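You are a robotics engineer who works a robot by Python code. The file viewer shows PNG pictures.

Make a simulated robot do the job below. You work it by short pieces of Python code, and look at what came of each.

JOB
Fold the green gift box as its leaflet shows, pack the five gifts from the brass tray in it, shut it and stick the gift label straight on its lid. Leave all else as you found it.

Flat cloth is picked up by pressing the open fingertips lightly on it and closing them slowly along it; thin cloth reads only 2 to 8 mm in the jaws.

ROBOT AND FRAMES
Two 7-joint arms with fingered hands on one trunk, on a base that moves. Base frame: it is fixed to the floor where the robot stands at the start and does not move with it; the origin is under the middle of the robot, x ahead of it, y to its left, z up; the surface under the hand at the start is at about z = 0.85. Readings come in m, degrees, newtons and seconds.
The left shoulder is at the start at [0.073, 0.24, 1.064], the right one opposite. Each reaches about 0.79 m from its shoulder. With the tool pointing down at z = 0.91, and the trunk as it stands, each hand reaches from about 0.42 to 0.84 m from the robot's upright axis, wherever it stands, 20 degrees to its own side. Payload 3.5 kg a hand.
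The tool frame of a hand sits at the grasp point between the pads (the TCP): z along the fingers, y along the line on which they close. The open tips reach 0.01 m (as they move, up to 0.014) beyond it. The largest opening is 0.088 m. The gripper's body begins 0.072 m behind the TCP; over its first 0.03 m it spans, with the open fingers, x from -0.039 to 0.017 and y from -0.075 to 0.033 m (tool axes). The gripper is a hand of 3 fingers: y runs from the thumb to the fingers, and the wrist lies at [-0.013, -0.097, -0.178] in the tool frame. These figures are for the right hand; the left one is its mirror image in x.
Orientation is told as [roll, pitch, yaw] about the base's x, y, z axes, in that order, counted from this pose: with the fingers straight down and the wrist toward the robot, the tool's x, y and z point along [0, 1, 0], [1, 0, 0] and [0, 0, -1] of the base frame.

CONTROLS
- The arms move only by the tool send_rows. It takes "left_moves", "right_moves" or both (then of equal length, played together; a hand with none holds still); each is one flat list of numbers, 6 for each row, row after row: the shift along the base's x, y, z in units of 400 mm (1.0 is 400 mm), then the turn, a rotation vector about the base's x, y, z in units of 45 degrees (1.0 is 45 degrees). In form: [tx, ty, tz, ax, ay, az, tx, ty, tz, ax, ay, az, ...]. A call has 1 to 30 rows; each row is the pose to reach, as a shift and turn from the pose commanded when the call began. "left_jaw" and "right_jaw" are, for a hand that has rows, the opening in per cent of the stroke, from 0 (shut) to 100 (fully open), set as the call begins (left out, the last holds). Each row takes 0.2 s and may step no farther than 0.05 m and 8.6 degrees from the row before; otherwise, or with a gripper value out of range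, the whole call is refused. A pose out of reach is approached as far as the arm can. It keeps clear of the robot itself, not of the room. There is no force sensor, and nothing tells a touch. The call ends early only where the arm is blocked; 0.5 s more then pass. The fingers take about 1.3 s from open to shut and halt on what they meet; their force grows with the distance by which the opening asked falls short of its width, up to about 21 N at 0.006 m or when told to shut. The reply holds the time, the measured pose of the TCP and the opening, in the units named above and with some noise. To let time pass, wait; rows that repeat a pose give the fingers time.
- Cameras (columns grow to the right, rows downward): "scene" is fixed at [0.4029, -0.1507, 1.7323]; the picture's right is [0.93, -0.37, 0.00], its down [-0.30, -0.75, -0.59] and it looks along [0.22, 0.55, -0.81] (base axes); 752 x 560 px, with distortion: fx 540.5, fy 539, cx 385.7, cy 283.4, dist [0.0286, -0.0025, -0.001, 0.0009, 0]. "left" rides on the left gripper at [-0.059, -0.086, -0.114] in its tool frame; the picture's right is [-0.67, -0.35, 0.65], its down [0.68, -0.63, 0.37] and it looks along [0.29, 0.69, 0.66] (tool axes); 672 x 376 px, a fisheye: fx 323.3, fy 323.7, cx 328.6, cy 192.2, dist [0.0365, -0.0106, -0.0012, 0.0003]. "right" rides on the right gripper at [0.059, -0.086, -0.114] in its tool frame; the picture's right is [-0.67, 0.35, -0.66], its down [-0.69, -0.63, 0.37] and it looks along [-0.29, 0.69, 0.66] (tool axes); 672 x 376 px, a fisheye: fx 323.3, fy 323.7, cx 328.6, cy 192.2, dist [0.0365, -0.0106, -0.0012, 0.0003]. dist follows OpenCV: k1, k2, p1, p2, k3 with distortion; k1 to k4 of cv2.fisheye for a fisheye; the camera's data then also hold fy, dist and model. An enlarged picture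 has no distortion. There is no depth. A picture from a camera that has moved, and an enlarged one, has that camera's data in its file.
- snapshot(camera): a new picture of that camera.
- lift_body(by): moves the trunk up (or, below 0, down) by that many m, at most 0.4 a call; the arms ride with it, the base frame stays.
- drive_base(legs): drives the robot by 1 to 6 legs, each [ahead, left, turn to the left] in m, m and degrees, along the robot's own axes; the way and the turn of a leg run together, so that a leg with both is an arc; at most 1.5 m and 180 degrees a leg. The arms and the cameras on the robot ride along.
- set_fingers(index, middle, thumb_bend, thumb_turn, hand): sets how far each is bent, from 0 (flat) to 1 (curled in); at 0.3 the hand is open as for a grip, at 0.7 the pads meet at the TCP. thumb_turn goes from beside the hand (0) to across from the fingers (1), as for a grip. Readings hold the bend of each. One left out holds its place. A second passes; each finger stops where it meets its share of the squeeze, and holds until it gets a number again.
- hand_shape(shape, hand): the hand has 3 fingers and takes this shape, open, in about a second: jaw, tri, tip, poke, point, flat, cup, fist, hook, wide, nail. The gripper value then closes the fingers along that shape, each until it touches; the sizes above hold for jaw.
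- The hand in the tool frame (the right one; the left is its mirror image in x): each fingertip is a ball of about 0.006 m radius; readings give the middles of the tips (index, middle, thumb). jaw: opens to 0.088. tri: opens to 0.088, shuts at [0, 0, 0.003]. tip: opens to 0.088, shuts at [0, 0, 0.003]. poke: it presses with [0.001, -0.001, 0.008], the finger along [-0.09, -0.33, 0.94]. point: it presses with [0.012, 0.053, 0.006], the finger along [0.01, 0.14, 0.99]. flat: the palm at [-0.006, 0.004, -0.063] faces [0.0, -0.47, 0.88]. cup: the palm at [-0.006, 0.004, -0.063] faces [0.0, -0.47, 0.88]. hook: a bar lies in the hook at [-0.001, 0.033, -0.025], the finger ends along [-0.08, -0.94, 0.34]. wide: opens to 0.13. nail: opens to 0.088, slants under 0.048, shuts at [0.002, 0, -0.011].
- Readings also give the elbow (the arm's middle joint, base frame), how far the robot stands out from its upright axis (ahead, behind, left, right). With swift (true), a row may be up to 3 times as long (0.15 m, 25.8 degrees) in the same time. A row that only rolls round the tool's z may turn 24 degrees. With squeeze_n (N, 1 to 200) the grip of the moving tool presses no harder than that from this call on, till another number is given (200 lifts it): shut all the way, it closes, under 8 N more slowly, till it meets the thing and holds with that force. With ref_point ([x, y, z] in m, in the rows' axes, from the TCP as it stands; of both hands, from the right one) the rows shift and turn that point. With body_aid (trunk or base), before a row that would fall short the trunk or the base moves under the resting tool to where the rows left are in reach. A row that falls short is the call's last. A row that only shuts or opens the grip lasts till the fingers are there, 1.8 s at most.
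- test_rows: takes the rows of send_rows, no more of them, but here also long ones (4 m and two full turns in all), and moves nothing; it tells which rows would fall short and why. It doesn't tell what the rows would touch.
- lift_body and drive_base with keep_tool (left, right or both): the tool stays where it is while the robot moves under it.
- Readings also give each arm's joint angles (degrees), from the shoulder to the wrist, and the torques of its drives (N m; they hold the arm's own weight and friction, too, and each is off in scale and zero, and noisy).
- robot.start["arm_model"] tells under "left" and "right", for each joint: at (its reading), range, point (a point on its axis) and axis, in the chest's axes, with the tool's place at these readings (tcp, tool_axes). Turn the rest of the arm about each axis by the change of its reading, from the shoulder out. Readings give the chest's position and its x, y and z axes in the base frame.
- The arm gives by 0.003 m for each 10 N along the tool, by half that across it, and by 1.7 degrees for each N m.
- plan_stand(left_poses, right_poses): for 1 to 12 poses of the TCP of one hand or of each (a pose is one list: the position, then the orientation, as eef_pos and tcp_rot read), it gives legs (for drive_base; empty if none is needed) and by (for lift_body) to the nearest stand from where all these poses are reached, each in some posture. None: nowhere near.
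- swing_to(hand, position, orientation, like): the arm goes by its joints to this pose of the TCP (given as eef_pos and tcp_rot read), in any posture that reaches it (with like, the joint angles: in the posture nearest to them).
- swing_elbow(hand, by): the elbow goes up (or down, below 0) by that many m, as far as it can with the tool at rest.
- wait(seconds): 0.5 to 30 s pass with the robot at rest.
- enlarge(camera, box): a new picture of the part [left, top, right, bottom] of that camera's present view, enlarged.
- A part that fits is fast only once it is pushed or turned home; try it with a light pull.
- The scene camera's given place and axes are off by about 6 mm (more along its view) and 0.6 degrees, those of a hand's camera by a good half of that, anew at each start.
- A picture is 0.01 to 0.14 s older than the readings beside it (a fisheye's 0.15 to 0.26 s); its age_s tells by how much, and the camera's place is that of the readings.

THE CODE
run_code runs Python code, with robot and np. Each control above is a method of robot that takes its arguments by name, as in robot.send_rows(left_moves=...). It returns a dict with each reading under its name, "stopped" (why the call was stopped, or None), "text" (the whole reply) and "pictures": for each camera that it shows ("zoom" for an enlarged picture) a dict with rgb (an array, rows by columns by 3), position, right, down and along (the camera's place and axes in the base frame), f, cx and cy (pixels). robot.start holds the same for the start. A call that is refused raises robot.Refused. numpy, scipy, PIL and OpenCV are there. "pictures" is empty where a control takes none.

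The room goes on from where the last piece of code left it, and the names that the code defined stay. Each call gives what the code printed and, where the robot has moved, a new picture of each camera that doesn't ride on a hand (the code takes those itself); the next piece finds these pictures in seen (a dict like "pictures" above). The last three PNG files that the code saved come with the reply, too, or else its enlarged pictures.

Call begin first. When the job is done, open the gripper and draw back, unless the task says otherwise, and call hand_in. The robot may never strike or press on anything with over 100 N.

Request:
begin()

```text
The code runs in /workdir/runs/start0.
t: 0.0
left_eef_pos: [0.3472, 0.44, 1.0786]
left_tcp_rot: [-0.1, 0.1, -0.2]
left_width: 0.0878
left_shape: jaw
left_bend: [0.3, 0.3, 0.3, 0.97]
left_fingertips: [[-0.0048, 0.0493, 0.0024], [0.0087, 0.0504, 0.0029], [0.0001, -0.0501, 0.0012]]
left_joint angles: [-30.2, 85.2, 84.9, 121.6, 135.2, -111.1, 59.6]
left_joint torques: [1.55, 7.52, 7.06, -1.41, -0.03, 0.23, 0.14]
left_elbow: [0.037, 0.5391, 1.0867]
right_eef_pos: [0.4665, 0.0476, 1.05]
right_tcp_rot: [0.0, 0.1, 0.0]
right_width: 0.0876
right_shape: jaw
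right_bend: [0.3, 0.3, 0.3, 0.97]
right_fingertips: [[0.0045, 0.0486, 0.0026], [-0.0089, 0.0501, 0.0036], [-0.0003, -0.0504, 0.0015]]
right_joint angles: [138.9, 39.8, -87.9, 106.0, -121.1, 97.1, -112.8]
right_joint torques: [10.83, 3.79, 4.47, -3.2, -0.3, -0.15, -0.03]
right_elbow: [0.3424, -0.2521, 1.2705]
trunk travel left (down, up): [-0.15, 0.305]
robot x, y, heading: [0.0011, 0.0011, -0.2]
stands out: [0.531, 0.234, 0.607, 0.31]
chest position: [0.0469, 0.0019, 1.0676]
chest axes: [[0.9696, -0.0004, -0.2446], [0.0, 1.0, -0.0017], [0.2446, 0.0017, 0.9696]]
at 0 s; pictures: scene
```

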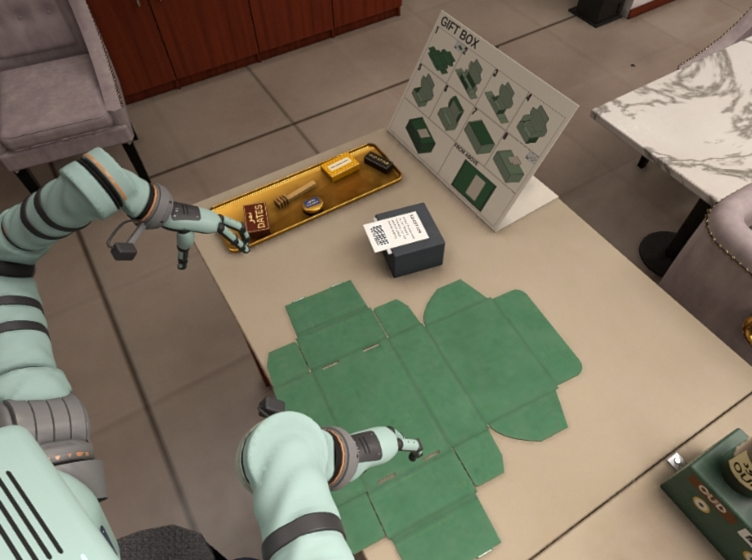

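```python
from PIL import Image
import cv2, time
def save(p,name,scale=1):
    im=Image.fromarray(p['rgb'] if isinstance(p,dict) else p)
    if scale!=1: im=im.resize((int(im.width*scale),int(im.height*scale)),Image.LANCZOS)
    im.save(name)
r=robot.enlarge(camera='scene',box=[380,0,590,235]); z=r['pictures']['zoom']; save(z,'a.png'); print(z['rgb'].shape,{k:v for k,v in z.items() if k!='rgb'})
r=robot.enlarge(camera='scene',box=[200,130,460,300]); save(r['pictures']['zoom'],'b.png')
r=robot.enlarge(camera='scene',box=[240,260,620,560]); save(r['pictures']['zoom'],'c.png')
print(robot.start.keys()); print(robot.start['arm_model'])
```

```text
(561, 752, 3) {'position': array([ 0.4029, -0.1507,  1.7323]), 'right': array([ 0.9284, -0.3716,  0.    ]), 'down': array([-0.3007, -0.7514, -0.5874]), 'along': array([ 0.2183,  0.5453, -0.8093]), 'f': 1298.6, 'cx': 138.7, 'cy': 676.5, 'age_s': 0.071}
dict_keys(['stopped', 'text', 't', 'left_eef_pos', 'left_tcp_rot', 'left_width', 'left_shape', 'left_bend', 'left_fingertips', 'left_joint angles', 'left_joint torques', 'left_elbow', 'right_eef_pos', 'right_tcp_rot', 'right_width', 'right_shape', 'right_bend', 'right_fingertips', 'right_joint angles', 'right_joint torques', 'right_elbow', 'trunk travel left (down, up)', 'robot x, y, heading', 'stands out', 'chest position', 'chest axes', 'pictures', 'arm_model'])
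{'left': {'at': [-30.23, 85.17, 84.93, 121.61, 135.18, -111.08, 59.59], 'range': [[-66.0, 170.0], [-23.0, 147.0], [-147.0, 147.0], [2.0, 144.0], [-164.0, 164.0], [-164.0, 164.0], [-172.0, 172.0]], 'point': [[0.0366, 0.1712, 0.0009], [0.0266, 0.2377, 0.0036], [0.0095, 0.3264, 0.0005], [-0.0148, 0.5371, 0.0173], [0.0398, 0.5266, 0.0955], [0.1482, 0.4486, 0.2367], [0.1912, 0.4487, 0.2023]], 'axis': [[0.0013, -0.9548, -0.2971], [0.8653, 0.15, -0.4783], [0.1891, -0.9814, 0.0344], [0.8209, 0.1388, -0.554], [-0.5581, 0.4011, -0.7264], [-0.8575, -0.4373, -0.2712], [-0.7803, -0.0017, 0.6254]], 'slides': [False, False, False, False, False, False, False], 'tcp': [0.286, 0.4363, 0.0882], 'tool_axes': [[0.0002, 1.0, 0.003], [0.9691, -0.001, 0.2468], [0.2468, 0.0029, -0.9691]]}, 'right': {'at': [138.89, 39.84, -87.89, 105.95, -121.11, 97.09, -112.84], 'range': [[-66.0, 170.0], [-23.0, 147.0], [-147.0, 147.0], [2.0, 144.0], [-164.0, 164.0], [-164.0, 164.0], [-172.0, 172.0]], 'point': [[0.0368, -0.1749, 0.0003], [0.0498, -0.232, 0.0336], [0.1044, -0.2468, 0.1041], [0.2384, -0.2531, 0.2692], [0.2615, -0.1601, 0.2742], [0.2713, 0.0306, 0.2381], [0.3142, 0.0308, 0.2037]], 'axis': [[-0.0004, -0.9558, 0.2939], [0.7553, -0.1929, -0.6264], [0.6047, -0.1636, 0.7795], [-0.7641, 0.1572, 0.6257], [0.0501, 0.9814, -0.1855], [-0.11, 0.3387, -0.9345], [0.7797, 0.0024, -0.6262]], 'slides': [False, False, False, False, False, False, False], 'tcp': [0.4089, 0.0438, 0.0896], 'tool_axes': [[-0.0009, 1.0, 0.0028], [0.9693, 0.0002, 0.2459], [0.2459, 0.0029, -0.9693]]}}
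at 0 s; pictures: a.png, b.png, c.png
```

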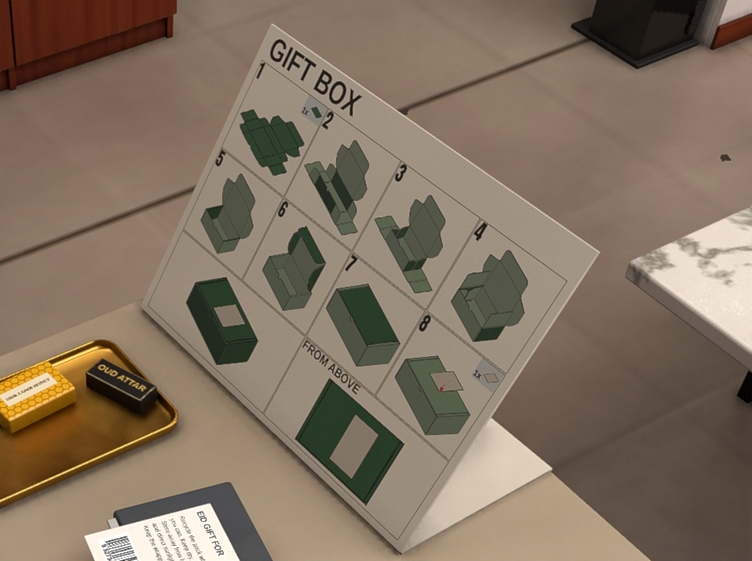

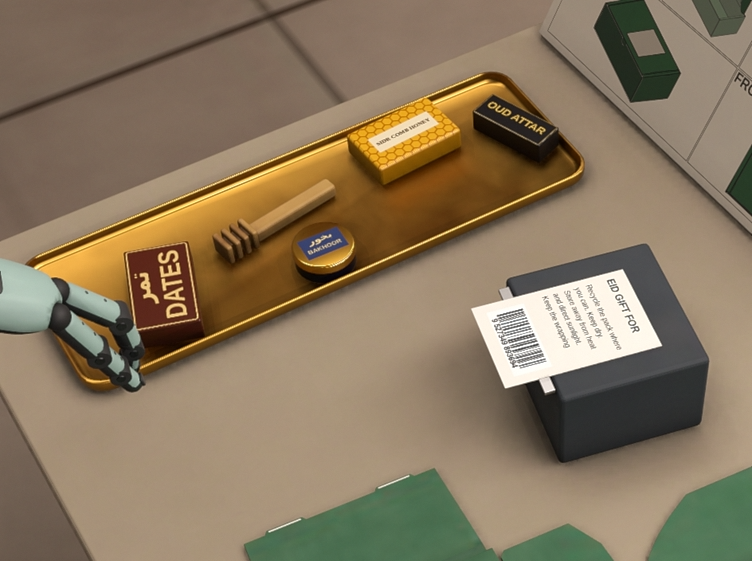

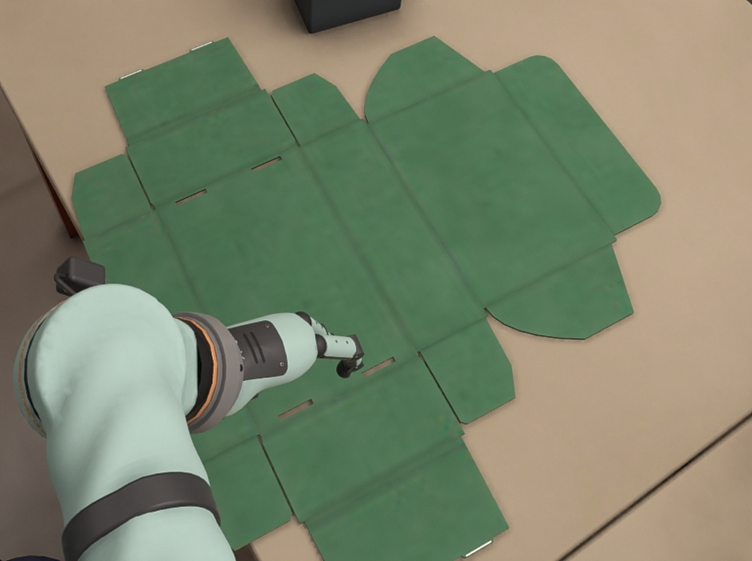

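```python
r=robot.enlarge(camera='scene',box=[405,25,505,125]); save(r['pictures']['zoom'],'a.png')
r=robot.enlarge(camera='scene',box=[465,60,565,160]); save(r['pictures']['zoom'],'b.png')
r=robot.enlarge(camera='scene',box=[395,95,545,215]); save(r['pictures']['zoom'],'c.png')
```

```text
at 0 s; pictures: a.png, b.png, c.png
```

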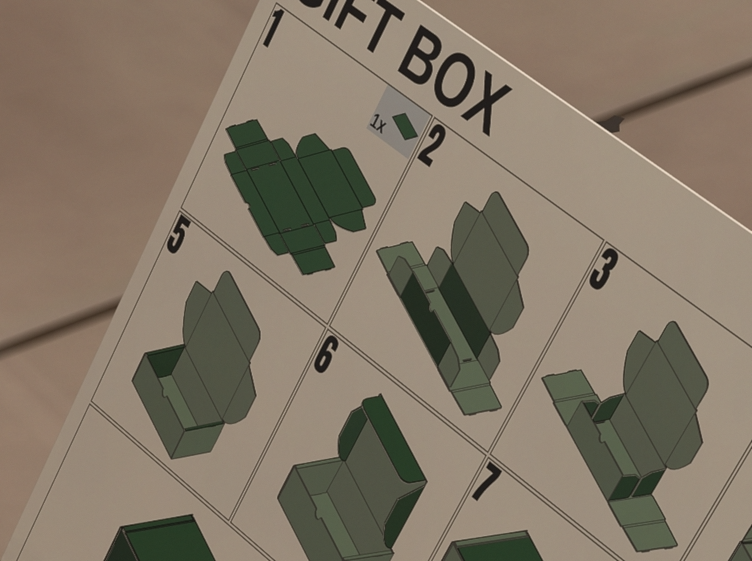

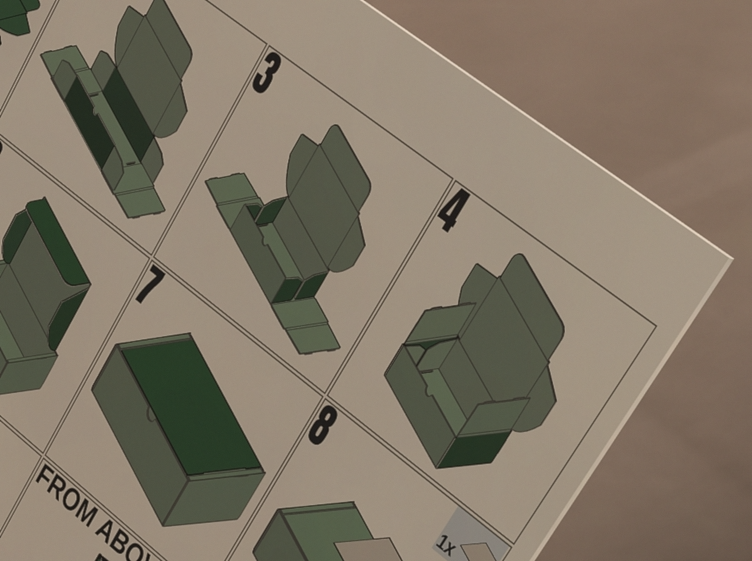

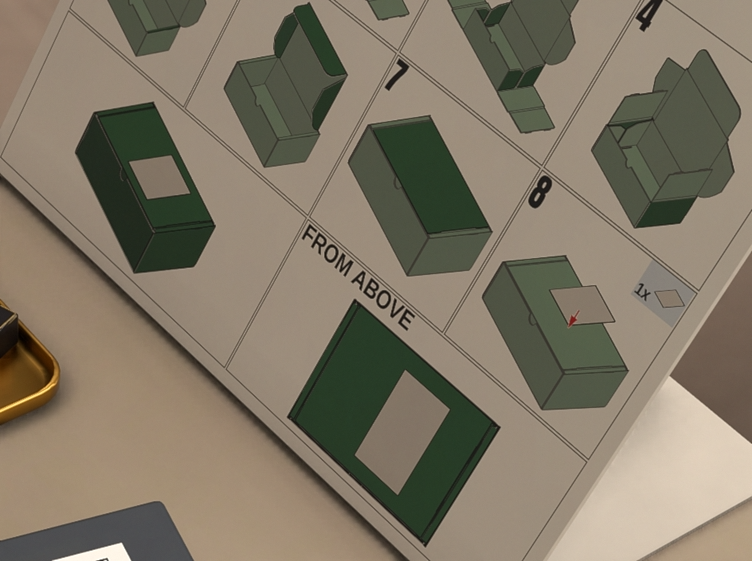

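```python
from scipy.spatial.transform import Rotation as Rot
from PIL import ImageDraw
np.set_printoptions(precision=4,suppress=True,linewidth=160)
sc=robot.start['pictures']['scene']; print({k:v for k,v in sc.items() if k!='rgb'})
def camR(p): return np.array([p['right'],p['down'],p['along']],float)
def project(p,P):
    P=np.asarray(P,float); sh=P.shape[:-1]
    Q=(P.reshape(-1,3)-np.array(p['position']))@camR(p).T
    fx=p['f']; fy=p.get('fy',fx); d=p.get('dist',None); model=p.get('model','')
    if d is not None and 'fish' in str(model):
        r=np.hypot(Q[:,0],Q[:,1]); th=np.arctan2(r,Q[:,2])
        thd=th*(1+d[0]*th**2+d[1]*th**4+d[2]*th**6+d[3]*th**8)
        s=thd/np.maximum(r,1e-9); x=Q[:,0]*s; y=Q[:,1]*s
        bad=th>1.6
    else:
        x=Q[:,0]/Q[:,2]; y=Q[:,1]/Q[:,2]; bad=Q[:,2]<=0
        if d is not None:
            r2=x*x+y*y; k=1+d[0]*r2+d[1]*r2**2+d[4]*r2**3
            x,y=x*k+2*d[2]*x*y+d[3]*(r2+2*x*x), y*k+d[2]*(r2+2*y*y)+2*d[3]*x*y
    uv=np.stack([fx*x+p['cx'],fy*y+p['cy']],-1); uv[bad]=-1e4
    return uv.reshape(sh+(2,))
def ray(p,u,v):
    fx=p['f']; fy=p.get('fy',fx); d=p.get('dist',None); model=p.get('model','')
    x=(u-p['cx'])/fx; y=(v-p['cy'])/fy
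    if d is not None and 'fish' in str(model):
        thd=np.hypot(x,y); th=thd
        for i in range(20): th=thd/(1+d[0]*th**2+d[1]*th**4+d[2]*th**6+d[3]*th**8)
        q=np.array([x/max(thd,1e-9)*np.sin(th),y/max(thd,1e-9)*np.sin(th),np.cos(th)])
    else:
        if d is not None:
            K=np.array([[fx,0,p['cx']],[0,fy,p['cy']],[0,0,1]])
            x,y=cv2.undistortPoints(np.array([[[u,v]]],float),K,np.array(d,float))[0,0]
        q=np.array([x,y,1.]); q/=np.linalg.norm(q)
    return camR(p).T@q
def hit(p,u,v,z=0.85):
    d=ray(p,u,v); o=np.array(p['position']); return o+d*(z-o[2])/d[2]
def tri(obs):
    A=np.zeros((3,3)); b=np.zeros(3)
    for p,u,v in obs:
        d=ray(p,u,v); M=np.eye(3)-np.outer(d,d); A+=M; b+=M@np.array(p['position'])
    X=np.linalg.solve(A,b)
    res=[np.linalg.norm(np.cross(ray(p,u,v),X-np.array(p['position']))) for p,u,v in obs]
    return X,np.array(res)
def topview(p,x0,x1,y0,y1,z=0.85,res=0.001,grid=0.05,name=None):
    # image up = +x, image left = +y
    xs=np.arange(x1,x0,-res); ys=np.arange(y1,y0,-res)
    X,Y=np.meshgrid(xs,ys,indexing='ij')
    uv=project(p,np.stack([X,Y,np.full_like(X,z)],-1)).astype(np.float32)
    im=cv2.remap(p['rgb'],uv[...,0],uv[...,1],cv2.INTER_CUBIC)
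    im=Image.fromarray(im); dr=ImageDraw.Draw(im)
    if grid:
        for gx in np.arange(np.ceil(x0/grid)*grid,x1,grid):
            for gy in np.arange(np.ceil(y0/grid)*grid,y1,grid):
                u=(y1-gy)/res; v=(x1-gx)/res
                dr.line([u-3,v,u+3,v],fill=(255,0,0)); dr.line([u,v-3,u,v+3],fill=(255,0,0))
            dr.text((2,(x1-gx)/res-5),'%.2f'%gx,fill=(255,255,0))
        for gy in np.arange(np.ceil(y0/grid)*grid,y1,grid):
            dr.text(((y1-gy)/res-12,2),'%.2f'%gy,fill=(255,255,0))
    if name: im.save(name)
    return im
topview(sc,0.25,1.05,-0.35,0.75,name='a.png')
L=robot.snapshot(camera='left')['pictures']['left']; Rr=robot.snapshot(camera='right')['pictures']['right']
print({k:v for k,v in L.items() if k!='rgb'})
save(L,'b.png',1.5); save(Rr,'c.png',1.5)
```

```text
{'position': array([ 0.4029, -0.1507,  1.7323]), 'right': array([ 0.9284, -0.3716,  0.    ]), 'down': array([-0.3007, -0.7514, -0.5874]), 'along': array([ 0.2183,  0.5453, -0.8093]), 'f': 540.5, 'cx': 385.7, 'cy': 283.4, 'fy': 539.0, 'dist': array([ 0.0286, -0.0025, -0.001 ,  0.0009,  0.    ]), 'model': 'radial', 'age_s': 0.071}
{'position': array([0.2633, 0.3804, 1.1922]), 'right': array([-0.349 , -0.6694, -0.6558]), 'down': array([-0.6289,  0.6862, -0.3657]), 'along': array([ 0.6947,  0.2849, -0.6604]), 'f': 323.3, 'cx': 328.6, 'cy': 192.2, 'fy': 323.7, 'dist': array([ 0.0365, -0.0106, -0.0012,  0.0003]), 'model': 'fisheye', 'age_s': 0.221}
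at 0 s; pictures: a.png, b.png, c.png
```

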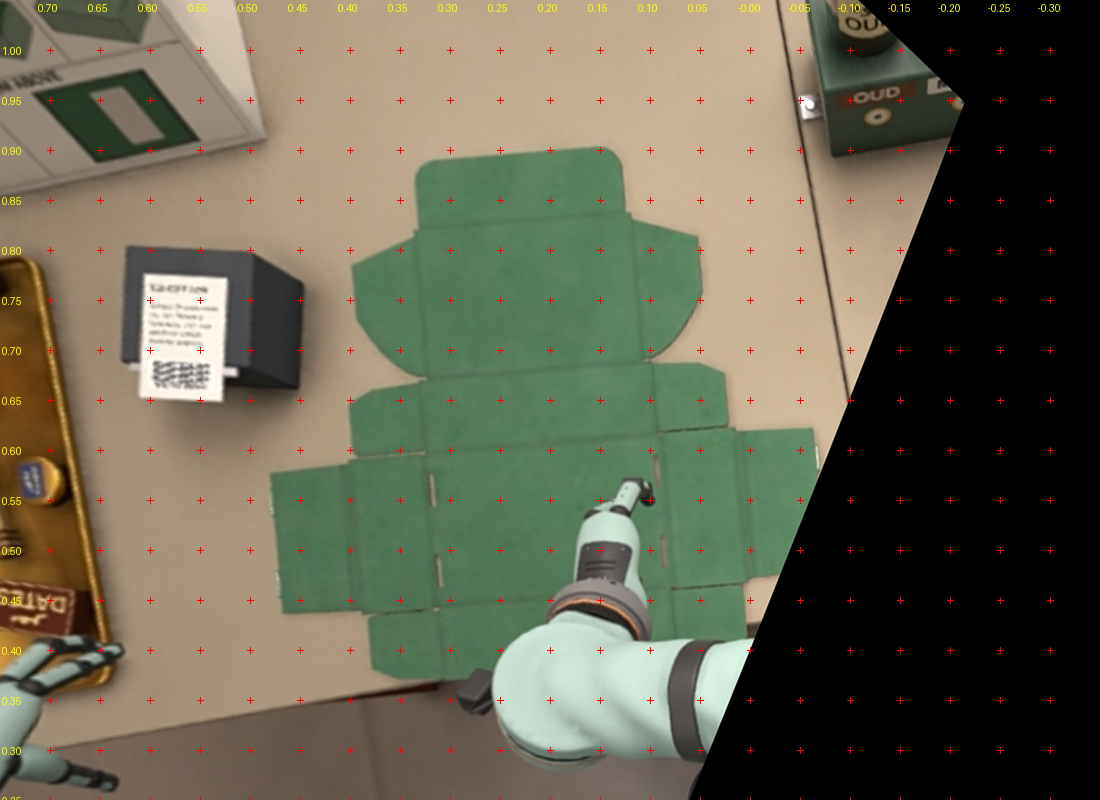

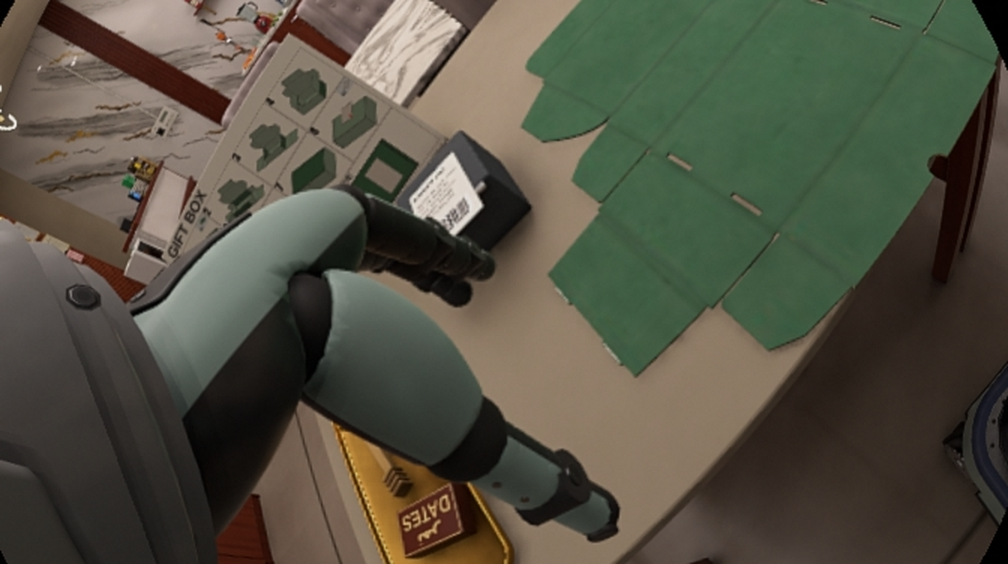

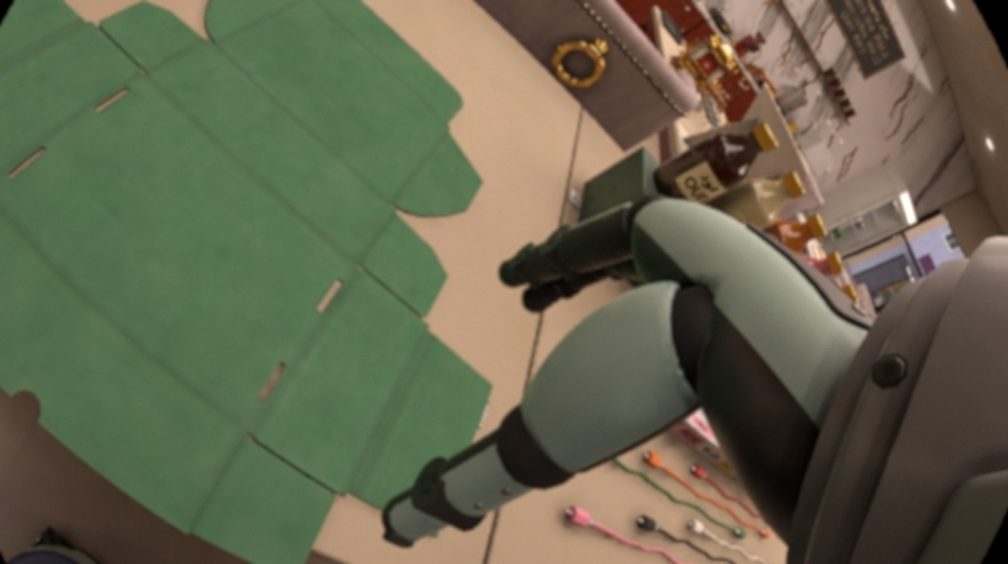

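```python
R0=np.array([[0,1,0],[1,0,0],[0,0,-1]],float).T
def Rof(rpy): return Rot.from_euler('xyz',rpy,degrees=True).as_matrix()@R0
def rpyof(R): return Rot.from_matrix(R@R0.T).as_euler('xyz',degrees=True)
def Raxes(z,y):
    z=np.array(z,float); z/=np.linalg.norm(z); y=np.array(y,float); y=y-z*(y@z); y/=np.linalg.norm(y)
    return np.array([np.cross(y,z),y,z]).T
def rot(axis,deg):
    a=np.array(axis,float); return Rot.from_rotvec(a/np.linalg.norm(a)*np.radians(deg)).as_matrix()
S={'last':robot.start}
cmd={}
def meas(h,r=None):
    r=r or S['last']; return np.array(r[h+'_eef_pos'],float),Rof(r[h+'_tcp_rot'])
def sync(h=None):
    for k in ([h] if h else ['left','right']): cmd[k]=meas(k)
sync()
def upd(r):
    if 'left_eef_pos' in r: S['last']=r
    return r
def angdiff(A,B): return np.degrees(np.linalg.norm(Rot.from_matrix(A@B.T).as_rotvec()))
def status(hs=('left','right')):
    r=S['last']
    for h in hs:
        p,R=meas(h)
        print(h,'pos',p,'rpy',np.round(r[h+'_tcp_rot'],1),'err mm',np.round((p-cmd[h][0])*1000,1),'deg %.1f'%angdiff(R,cmd[h][1]),'w',r[h+'_width'],'q',np.round(r[h+'_joint angles']).astype(int),'el',np.round(r[h+'_elbow'],2))
def interp(paths,step=0.03,astep=6):
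    # paths: {hand:[(p,R),...]} same number of waypoints
    n=len(next(iter(paths.values()))); out={h:[] for h in paths}; cur={h:cmd[h] for h in paths}
    for i in range(n):
        k=1
        for h in paths:
            p,R=paths[h][i]; k=max(k,int(np.ceil(np.linalg.norm(np.array(p)-cur[h][0])/step-1e-6)),int(np.ceil(angdiff(R,cur[h][1])/astep-1e-6)))
        for h in paths:
            p,R=paths[h][i]; p=np.array(p,float); rv=Rot.from_matrix(R@cur[h][1].T).as_rotvec()
            for j in range(1,k+1):
                out[h].append((cur[h][0]+(p-cur[h][0])*j/k,Rot.from_rotvec(rv*j/k).as_matrix()@cur[h][1]))
            cur[h]=(p,R)
    return out
def torows(h,poses):
    p0,Rc=cmd[h]; rows=[]
    for p,R in poses: rows+=list((p-p0)/0.4)+list(np.degrees(Rot.from_matrix(R@Rc.T).as_rotvec())/45)
    return [float(x) for x in rows]
def go(left=None,right=None,step=0.03,astep=6,quiet=False,**kw):
    paths={}
    for h,w in (('left',left),('right',right)):
        if w is not None: paths[h]=w if isinstance(w,list) else [w]
    out=interp(paths,step,astep); n=len(next(iter(out.values()))); i=0
    while i<n:
        m=min(30,n-i)
        while any(angdiff(out[h][j][1],cmd[h][1])>170 for h in out for j in range(i,i+m)): m-=1
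        a={h+'_moves':torows(h,out[h][i:i+m]) for h in out}
        r=upd(robot.send_rows(**a,**kw))
        for h in out: cmd[h]=out[h][i+m-1]
        if r['stopped']:
            print('STOPPED:',r['stopped']); status(tuple(out))
            for h in out: sync(h)
            return False
        i+=m
    if not quiet: status(tuple(out))
    return True
def test(left=None,right=None,step=0.04,astep=8):
    paths={}
    for h,w in (('left',left),('right',right)):
        if w is not None: paths[h]=w if isinstance(w,list) else [w]
    out=interp(paths,step,astep); n=len(next(iter(out.values())))
    idx=np.unique(np.round(np.linspace(0,n-1,min(n,30))).astype(int))
    r=robot.test_rows(**{h+'_moves':torows(h,[out[h][i] for i in idx]) for h in out})
    return r['text']
def snap(c): return robot.snapshot(camera=c)['pictures'][c]
def zoom(c,box): return robot.enlarge(camera=c,box=[int(b) for b in box])['pictures']['zoom']
print(test(right=([0.45,-0.2,1.08],Rof([0,0,0]))))
go(right=([0.45,-0.2,1.08],Rof([0,0,0])))
print(S['last']['text'])
```

```text
every row is in reach
right fingertips at the last pose, as now bent (base frame): [[0.499, -0.196, 1.081], [0.5, -0.21, 1.08], [0.4, -0.201, 1.082]]
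right pos [ 0.4469 -0.1999  1.0812] rpy [-0.1  0.1  0. ] err mm [-3.1  0.1  1.2] deg 0.1 w 0.0876 q [ 138   89  -89  130 -116   95 -138] el [ 0.22 -0.47  1.23]
t: 3.1
left_eef_pos: [0.3469, 0.4399, 1.0796]
left_tcp_rot: [-0.2, 0.2, -0.2]
left_width: 0.0878
left_shape: jaw
left_bend: [0.3, 0.3, 0.3, 0.97]
left_fingertips: [[-0.0048, 0.0493, 0.0024], [0.0087, 0.0504, 0.0029], [0.0001, -0.0501, 0.0012]]
left_joint angles: [-30.2, 85.1, 84.9, 121.5, 135.2, -111.1, 59.5]
left_joint torques: [1.58, 7.77, 6.95, -1.38, -0.03, 0.27, 0.14]
left_elbow: [0.037, 0.5391, 1.0867]
right_eef_pos: [0.4469, -0.1999, 1.0812]
right_tcp_rot: [-0.1, 0.1, 0.0]
right_width: 0.0876
right_shape: jaw
right_bend: [0.3, 0.3, 0.3, 0.97]
right_fingertips: [[0.0045, 0.0486, 0.0026], [-0.0089, 0.0501, 0.0036], [-0.0003, -0.0504, 0.0015]]
right_joint angles: [138.2, 89.4, -89.2, 130.0, -115.8, 95.1, -138.0]
right_joint torques: [7.76, -2.06, 4.26, -3.41, -0.25, -0.23, -0.03]
right_elbow: [0.2207, -0.4714, 1.2304]
right joints allow a turn about the tool's z of: [310.0, -30.0]
trunk travel left (down, up): [-0.15, 0.305]
robot x, y, heading: [0.0011, 0.0011, -0.2]
stands out: [0.511, 0.234, 0.606, 0.537]
chest position: [0.0442, 0.0008, 1.0661]
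chest axes: [[0.9697, -0.0002, -0.2441], [0.0, 1.0, -0.0006], [0.2441, 0.0006, 0.9697]]
at 3 s; pictures: scene
```

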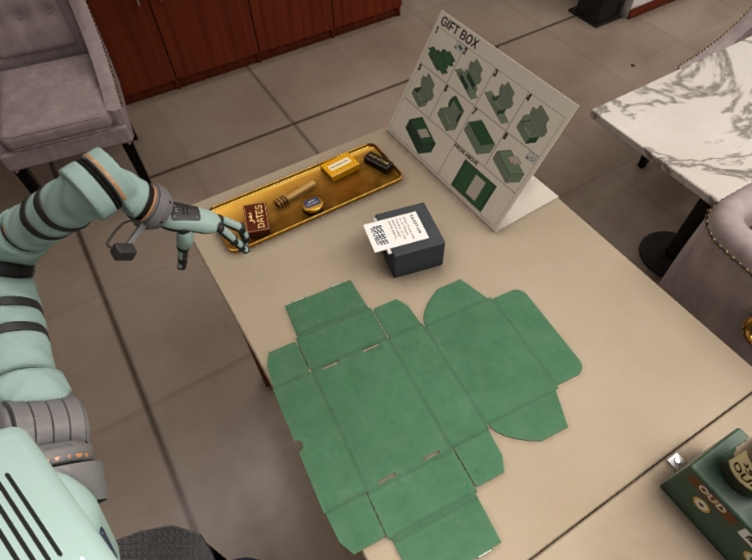

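```python
def mosaic(tiles,x0,x1,y0,y1,z=0.85,res=0.0006,grid=0.05,name=None):
    xs=np.arange(x1,x0,-res); ys=np.arange(y1,y0,-res)
    X,Y=np.meshgrid(xs,ys,indexing='ij'); P=np.stack([X,Y,np.full_like(X,z)],-1)
    out=np.zeros(X.shape+(3,),np.uint8)
    for p in tiles:
        uv=project(p,P).astype(np.float32); H,W=p['rgb'].shape[:2]
        ok=(uv[...,0]>1)&(uv[...,0]<W-2)&(uv[...,1]>1)&(uv[...,1]<H-2)
        im=cv2.remap(p['rgb'],uv[...,0],uv[...,1],cv2.INTER_CUBIC); out[ok]=im[ok]
    im=Image.fromarray(out); dr=ImageDraw.Draw(im)
    if grid:
        for gx in np.arange(np.ceil(x0/grid)*grid,x1,grid):
            for gy in np.arange(np.ceil(y0/grid)*grid,y1,grid):
                u=(y1-gy)/res; v=(x1-gx)/res
                dr.line([u-3,v,u+3,v],fill=(255,0,0)); dr.line([u,v-3,u,v+3],fill=(255,0,0))
            dr.text((2,(x1-gx)/res-5),'%.2f'%gx,fill=(255,255,0))
        for gy in np.arange(np.ceil(y0/grid)*grid,y1,grid):
            dr.text(((y1-gy)/res-12,2),'%.2f'%gy,fill=(255,255,0))
    if name: im.save(name)
    return im
tiles0=[zoom('scene',b) for b in ([250,265,430,415],[410,265,600,415],[260,400,440,560],[410,400,600,560])]
mosaic(tiles0,0.35,0.93,-0.10,0.50,z=0.852,res=0.0005,name='a.png')
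save(zoom('scene',[470,390,580,480]),'b.png')
save(zoom('left',[330,60,600,260]),'c.png')
```

```text
at 3 s; pictures: a.png, b.png, c.png
```

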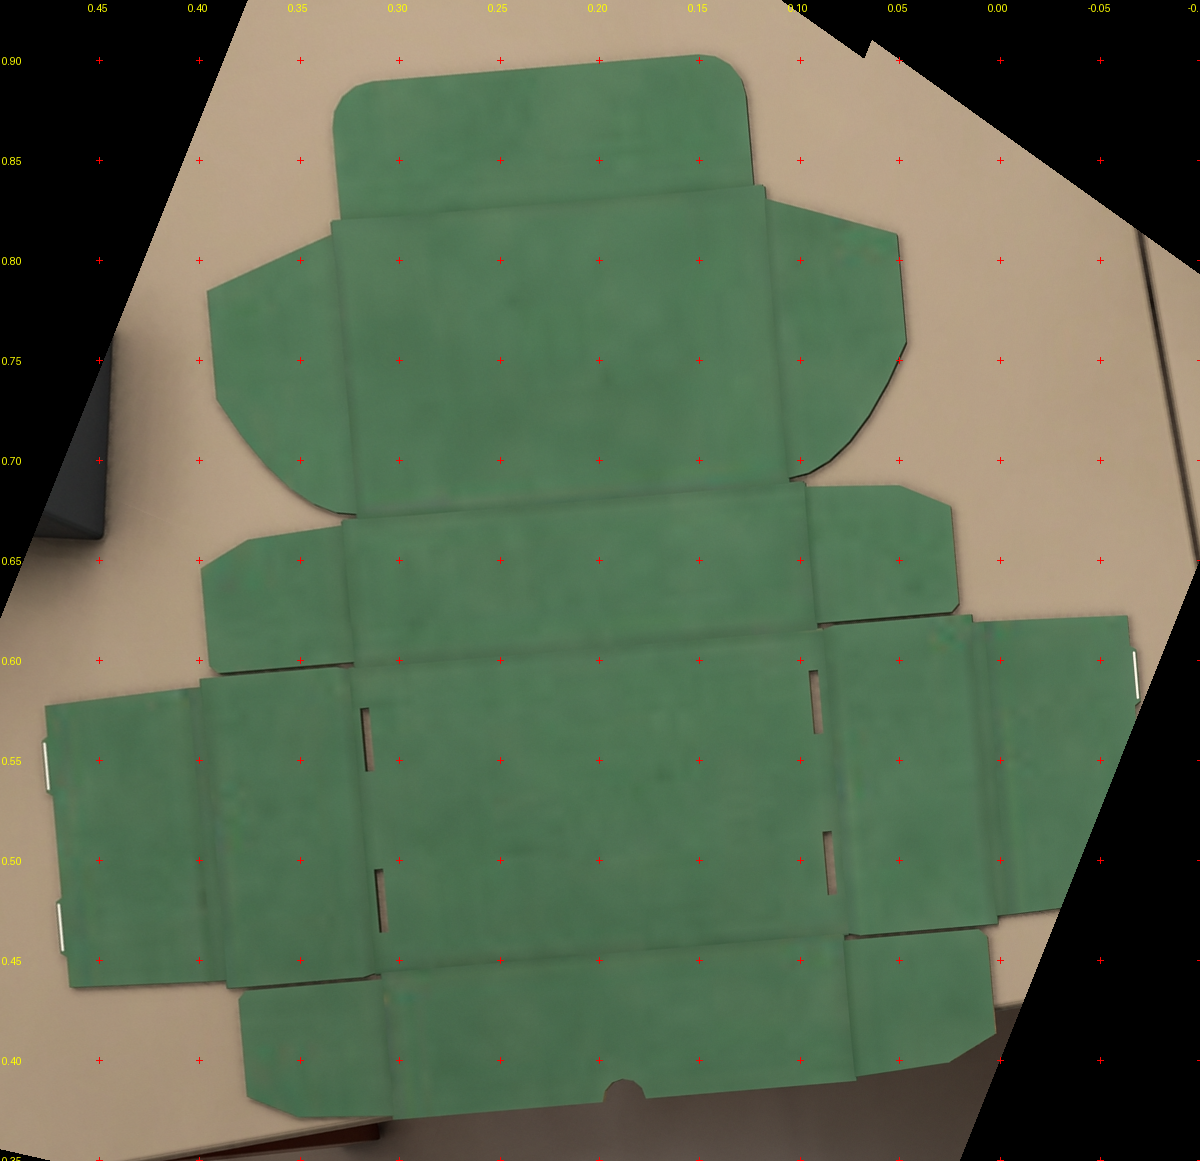

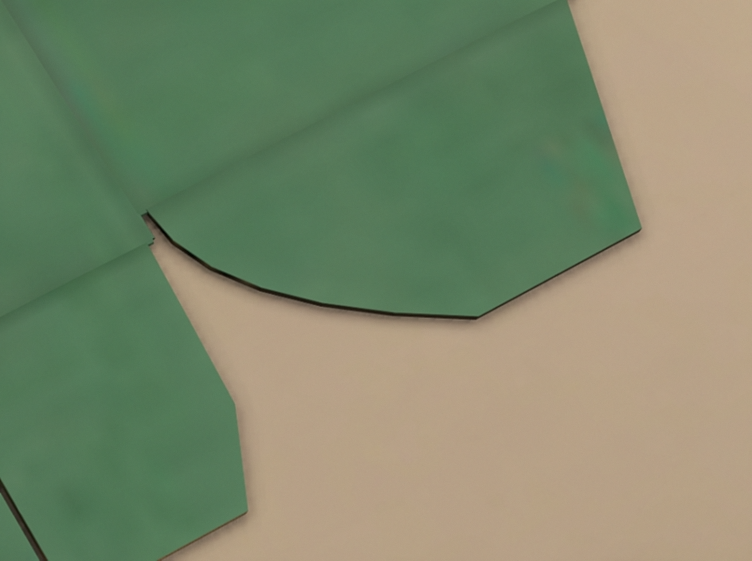

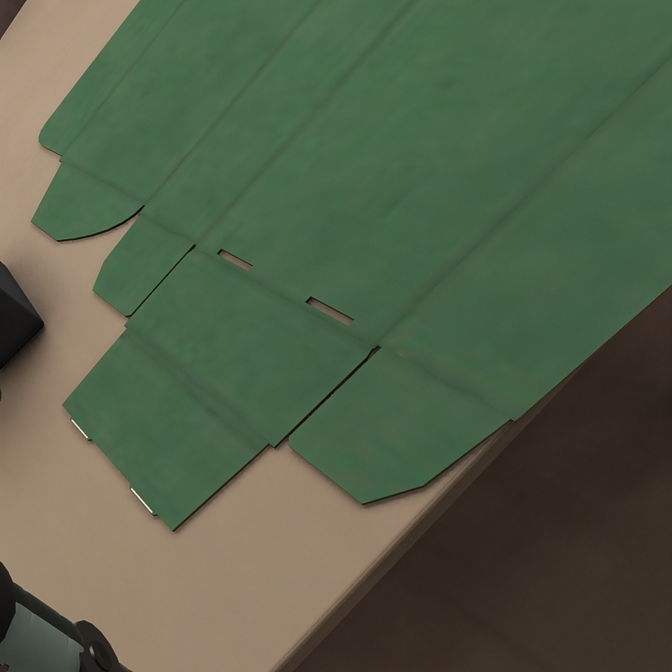

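```python
r=upd(robot.drive_base(legs=[[0.0,0.158,0],[0,0,4.7]])); print(r['text']); sync()
```

```text
t: 5.2
left_eef_pos: [0.3097, 0.618, 1.0798]
left_tcp_rot: [0.0, 0.0, 4.7]
left_width: 0.0878
left_shape: jaw
left_bend: [0.3, 0.3, 0.3, 0.97]
left_fingertips: [[-0.0048, 0.0493, 0.0024], [0.0087, 0.0504, 0.0029], [0.0001, -0.0501, 0.0012]]
left_joint angles: [-30.2, 85.2, 84.8, 121.5, 135.2, -111.0, 59.4]
left_joint torques: [1.95, 6.99, 6.87, -1.59, -0.04, 0.23, 0.12]
left_elbow: [-0.0062, 0.6951, 1.088]
right_eef_pos: [0.4609, -0.0104, 1.0824]
right_tcp_rot: [0.0, 0.2, 4.8]
right_width: 0.0876
right_shape: jaw
right_bend: [0.3, 0.3, 0.3, 0.97]
right_fingertips: [[0.0045, 0.0486, 0.0026], [-0.0089, 0.0501, 0.0036], [-0.0003, -0.0504, 0.0015]]
right_joint angles: [138.2, 89.5, -89.2, 130.0, -115.8, 95.1, -138.0]
right_joint torques: [7.65, -2.2, 4.13, -3.16, -0.26, -0.28, -0.04]
right_elbow: [0.256, -0.2976, 1.231]
trunk travel left (down, up): [-0.15, 0.305]
robot x, y, heading: [0.0014, 0.1524, 4.8]
stands out: [0.51, 0.236, 0.605, 0.538]
chest position: [0.0448, 0.1558, 1.0669]
chest axes: [[0.9663, 0.0811, -0.2442], [-0.0835, 0.9965, 0.0007], [0.2434, 0.0197, 0.9697]]
at 5 s; pictures: scene
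```

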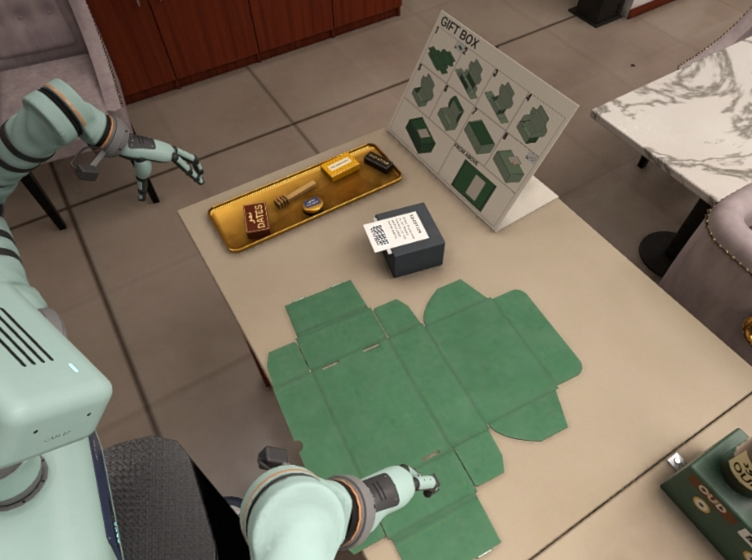

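```python
go(left=([0.47,0.42,1.10],Rof([0,0,4.6])))
def handbox(h,r=75,cam=None,off=[0,-0.02,-0.04]):
    p,R=meas(h); uv=project(sc,p+R@np.array(off)); return [uv[0]-r,uv[1]-r*0.75,uv[0]+r,uv[1]+r*0.75]
def sheet(ims,cols,name,labels=None,w=None):
    ims=[Image.fromarray(i['rgb']) if isinstance(i,dict) else (Image.fromarray(i) if isinstance(i,np.ndarray) else i) for i in ims]
    if w: ims=[i.resize((w,int(i.height*w/i.width)),Image.LANCZOS) for i in ims]
    W=max(i.width for i in ims); H=max(i.height for i in ims); rows=(len(ims)+cols-1)//cols
    o=Image.new('RGB',(W*cols,H*rows))
    for k,i in enumerate(ims):
        o.paste(i,((k%cols)*W,(k//cols)*H))
        if labels: ImageDraw.Draw(o).text(((k%cols)*W+4,(k//cols)*H+4),str(labels[k]),fill=(255,255,0))
    o.save(name)
ims=[];labs=[]
for s in ['jaw','nail','poke','point','flat','hook']:
    r=upd(robot.hand_shape(shape=s,hand='left')); print(s,r['left_bend'],r['left_fingertips'],r['left_width'])
    ims.append(zoom('scene',handbox('left',70))); labs.append(s)
sheet(ims,3,'a.png',labs,w=500)
r=upd(robot.hand_shape(shape='nail',hand='left'))
ims=[]
for j in [60,45,25,0]:
    go(left=[cmd['left']]*4,left_jaw=j,quiet=True); r=S['last']; print(j,r['left_bend'],r['left_fingertips'],r['left_width'])
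    ims.append(zoom('scene',handbox('left',45,off=[0,0,-0.02])))
sheet(ims,2,'b.png',w=600)
```

```text
left pos [0.4694 0.423  1.1029] rpy [-0.1  0.   4.7] err mm [-0.6  3.   2.9] deg 0.1 w 0.0878 q [-33 131  78 110 123 -89  82] el [0.16 0.62 1.23]
jaw [0.3, 0.3, 0.3, 0.97] [[-0.0048, 0.0493, 0.0024], [0.0087, 0.0504, 0.0029], [0.0001, -0.0501, 0.0012]] 0.0878
nail [0.31, 0.9, 0.3, 0.97] [[0.0, 0.0482, 0.0023], [0.0076, -0.0036, -0.0355], [0.0001, -0.0501, 0.0012]] 0.0859
poke [0.66, 0.89, 1.0, 0.93] [[-0.0006, 0.006, 0.0042], [0.0075, -0.0029, -0.034], [-0.0095, 0.0018, -0.0323]] 0.0
point [0.28, 0.96, 1.0, 0.63] [[-0.0123, 0.0538, -0.0007], [0.008, -0.0066, -0.0429], [-0.0157, 0.0276, -0.0237]] 0.0
flat [0.04, 0.07, 0.32, 0.04] [[-0.01, 0.0772, -0.0167], [0.0086, 0.0812, -0.0088], [-0.0364, 0.0472, -0.0392]] 0.0805
hook [0.58, 0.51, 0.74, 0.15] [[-0.0067, 0.0283, -0.0125], [0.0089, 0.0326, -0.008], [-0.0404, 0.0421, -0.0356]] 0.0398
60 [0.51, 0.93, 0.38, 1.0] [[0.0, 0.0326, -0.0078], [0.008, -0.003, -0.0384], [-0.0001, -0.0328, -0.0091]] 0.052
45 [0.6, 0.93, 0.4, 1.0] [[-0.0009, 0.0254, -0.0117], [0.0086, -0.0033, -0.04], [-0.0004, -0.0259, -0.0118]] 0.0405
25 [0.71, 0.93, 0.5, 1.0] [[-0.0023, 0.017, -0.0096], [0.0086, -0.0033, -0.04], [-0.0022, -0.0178, -0.011]] 0.0214
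0 [0.77, 0.96, 0.54, 1.0] [[-0.004, 0.002, -0.0114], [0.0071, -0.0036, -0.0439], [-0.0024, -0.0057, -0.0119]] 0.0001
at 23 s; pictures: scene, a.png, b.png
```

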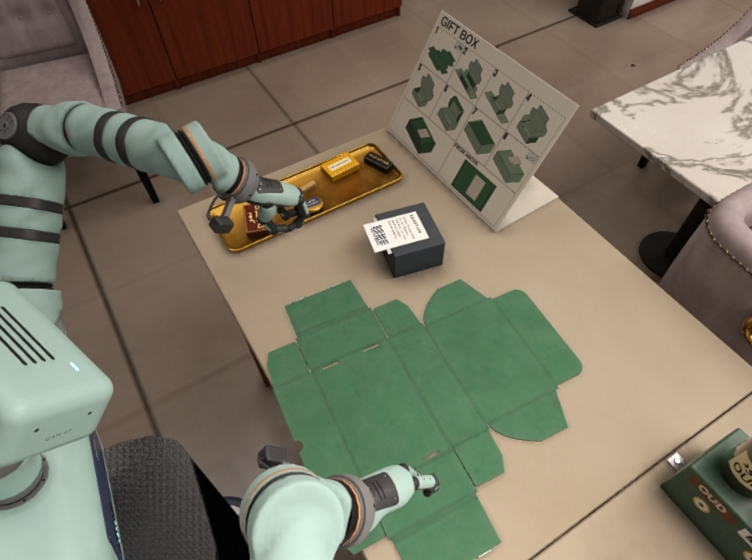

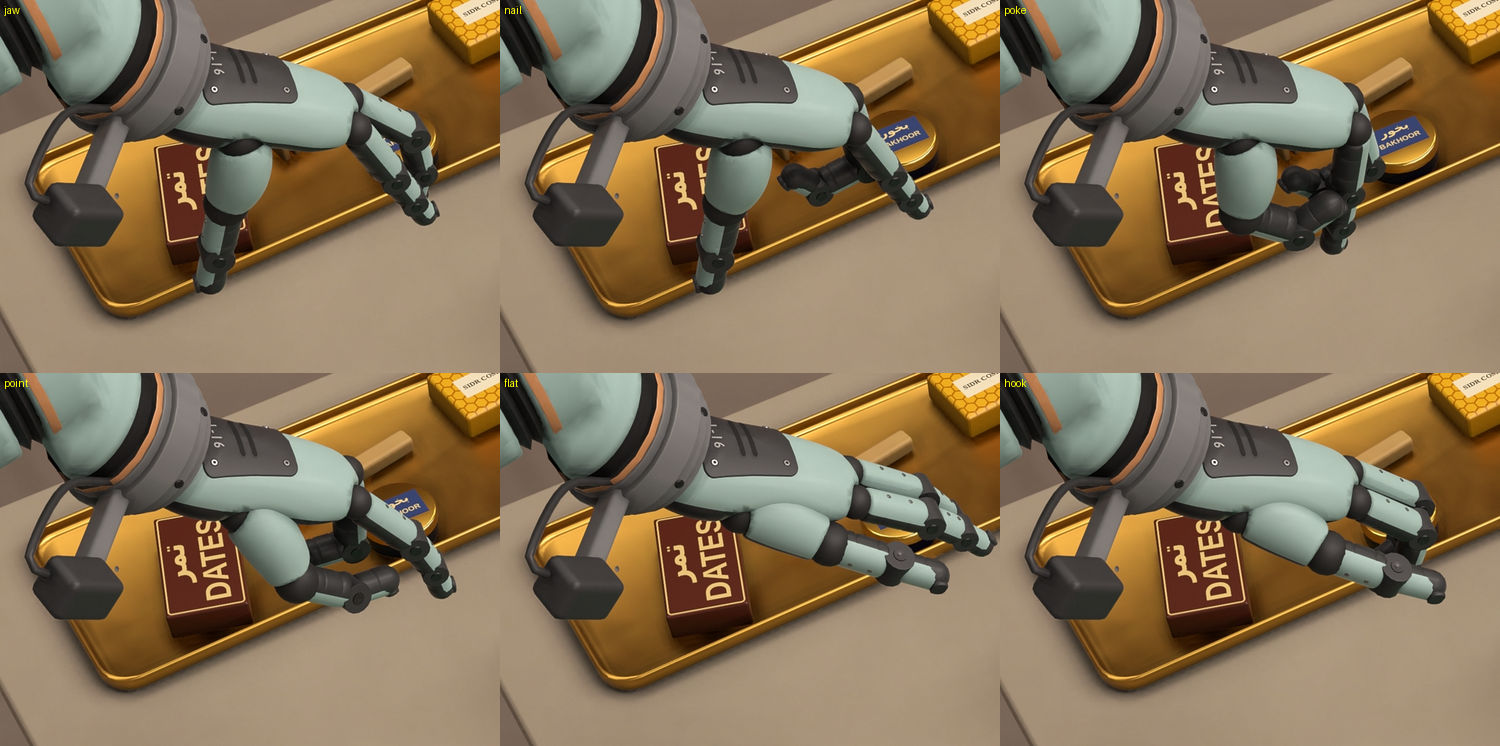

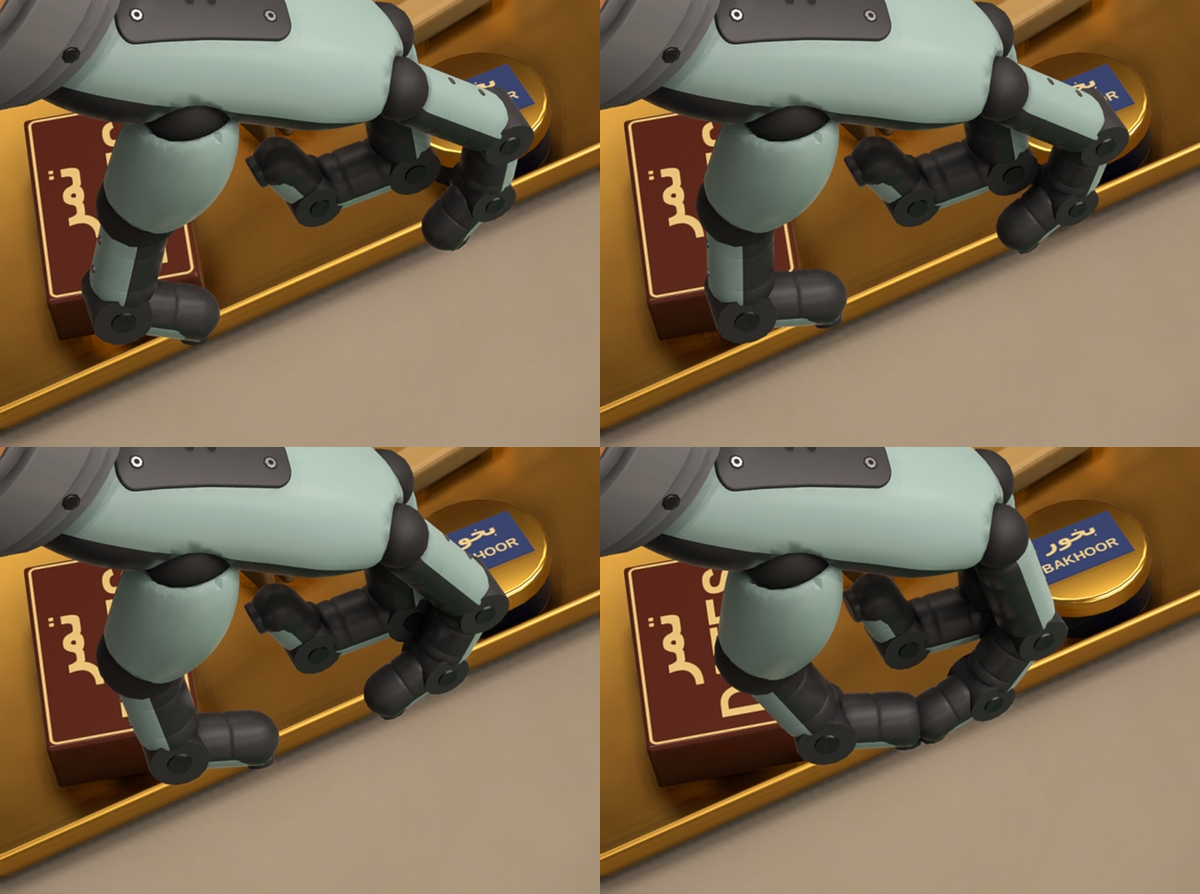

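```python
from scipy.optimize import least_squares
AM=robot.start['arm_model']
def chest(r=None):
    r=r or S['last']; return np.array(r['chest position']),np.array(r['chest axes']).T
def rotm(a,t):
    K=np.array([[0,-a[2],a[1]],[a[2],0,-a[0]],[-a[1],a[0],0]]); return np.eye(3)+np.sin(t)*K+(1-np.cos(t))*K@K
_AX={h:[np.array(a)/np.linalg.norm(a) for a in AM[h]['axis']] for h in AM}
def fk(h,q,ch=None,full=False):
    m=AM[h]; c,C=ch or chest(); R=C.copy(); t=c.copy(); pts=[]; axs=[]
    for i in range(7):
        a=_AX[h][i]; p=np.array(m['point'][i]); pts.append(R@p+t); axs.append(R@a)
        Ri=rotm(a,np.radians(q[i]-m['at'][i])); t=t+R@(p-Ri@p); R=R@Ri
    P=R@np.array(m['tcp'])+t; T=R@np.array(m['tool_axes']).T
    return (P,T,np.array(pts),np.array(axs)) if full else (P,T)
for h in ('left','right'):
    P,T,pts,axs=fk(h,S['last'][h+'_joint angles'],full=True); p,R=meas(h)
    print(h,P-p,angdiff(T,R)); print('joint pts in tool frame',(pts[4:]-P)@T,'axes',axs[4:]@T)
def ik(h,p,R,q0=None,ch=None,w=0.0003):
    rg=np.array(AM[h]['range']); q0=np.array(S['last'][h+'_joint angles'] if q0 is None else q0,float); q0=np.clip(q0,rg[:,0]+2.1,rg[:,1]-2.1)
    def f(q):
        P,T=fk(h,q,ch); return np.r_[(P-p),0.2*Rot.from_matrix(T@R.T).as_rotvec(),w*np.radians(q-q0)]
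    s=least_squares(f,q0,bounds=(rg[:,0]+2,rg[:,1]-2),x_scale=30,max_nfev=60)
    return s.x,np.linalg.norm(s.fun[:6])
print(ik('left',np.array([0.47,0.42,1.10]),Rof([0,0,4.6]),[138,60,-88,110,-121,97,-113]))
print(ik('left',np.array([0.53,0.25,0.86]),Rof([0,0,4.6]),[138,60,-88,110,-121,97,-113]))
print(ik('left',np.array([0.53,0.25,0.86]),Rof([0,0,-40]),[100,40,-88,110,-121,97,-113]))
print(test(left=([0.53,0.25,0.87],Rof([0,0,-40]))))
```

```text
left [-0.0038 -0.0026  0.002 ] 0.12409121394178634
joint pts in tool frame [[ 0.1668 -0.2131 -0.1549]
 [ 0.0127 -0.0969 -0.1779]
 [ 0.0127 -0.0637 -0.1339]] axes [[ 0.7926 -0.5983  0.118 ]
 [-0.1294 -0.9848  0.1158]
 [ 0.     -0.6018 -0.7987]]
right [-0.0042 -0.0016  0.0026] 0.18274144227922406
joint pts in tool frame [[-0.193  -0.1686 -0.1682]
 [-0.0126 -0.0969 -0.1778]
 [-0.0126 -0.0637 -0.1339]] axes [[ 0.928   0.369  -0.0499]
 [ 0.6435 -0.1618  0.7482]
 [-0.      0.6017  0.7987]]
(array([ 136.3251,   88.918 ,  -91.018 ,  118.9439, -114.7739,   92.0231, -147.676 ]), np.float64(4.780560308254499e-07))
(array([ 112.6771,   48.0093,  -99.194 ,  112.3751, -145.707 ,   80.0631, -102.392 ]), np.float64(4.84451205134203e-07))
(array([  97.4363,   57.6352,  -83.8198,  109.4156, -125.439 ,   53.8696, -155.4901]), np.float64(7.313183619188568e-06))
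left hand would fall short: row 6, 7, 8 (row 6: joint 1, 2 at its end (1 is at the shoulder); short by 0.026 m and 4.0 degrees; another posture of the arm reaches the last pose; with body_aid the robot looks for a place from which the rows are in reach)
left fingertips at the last pose, as now bent (base frame): [[0.528, 0.247, 0.882], [0.531, 0.258, 0.915], [0.523, 0.253, 0.883]]
at 23 s; pictures: scene
```

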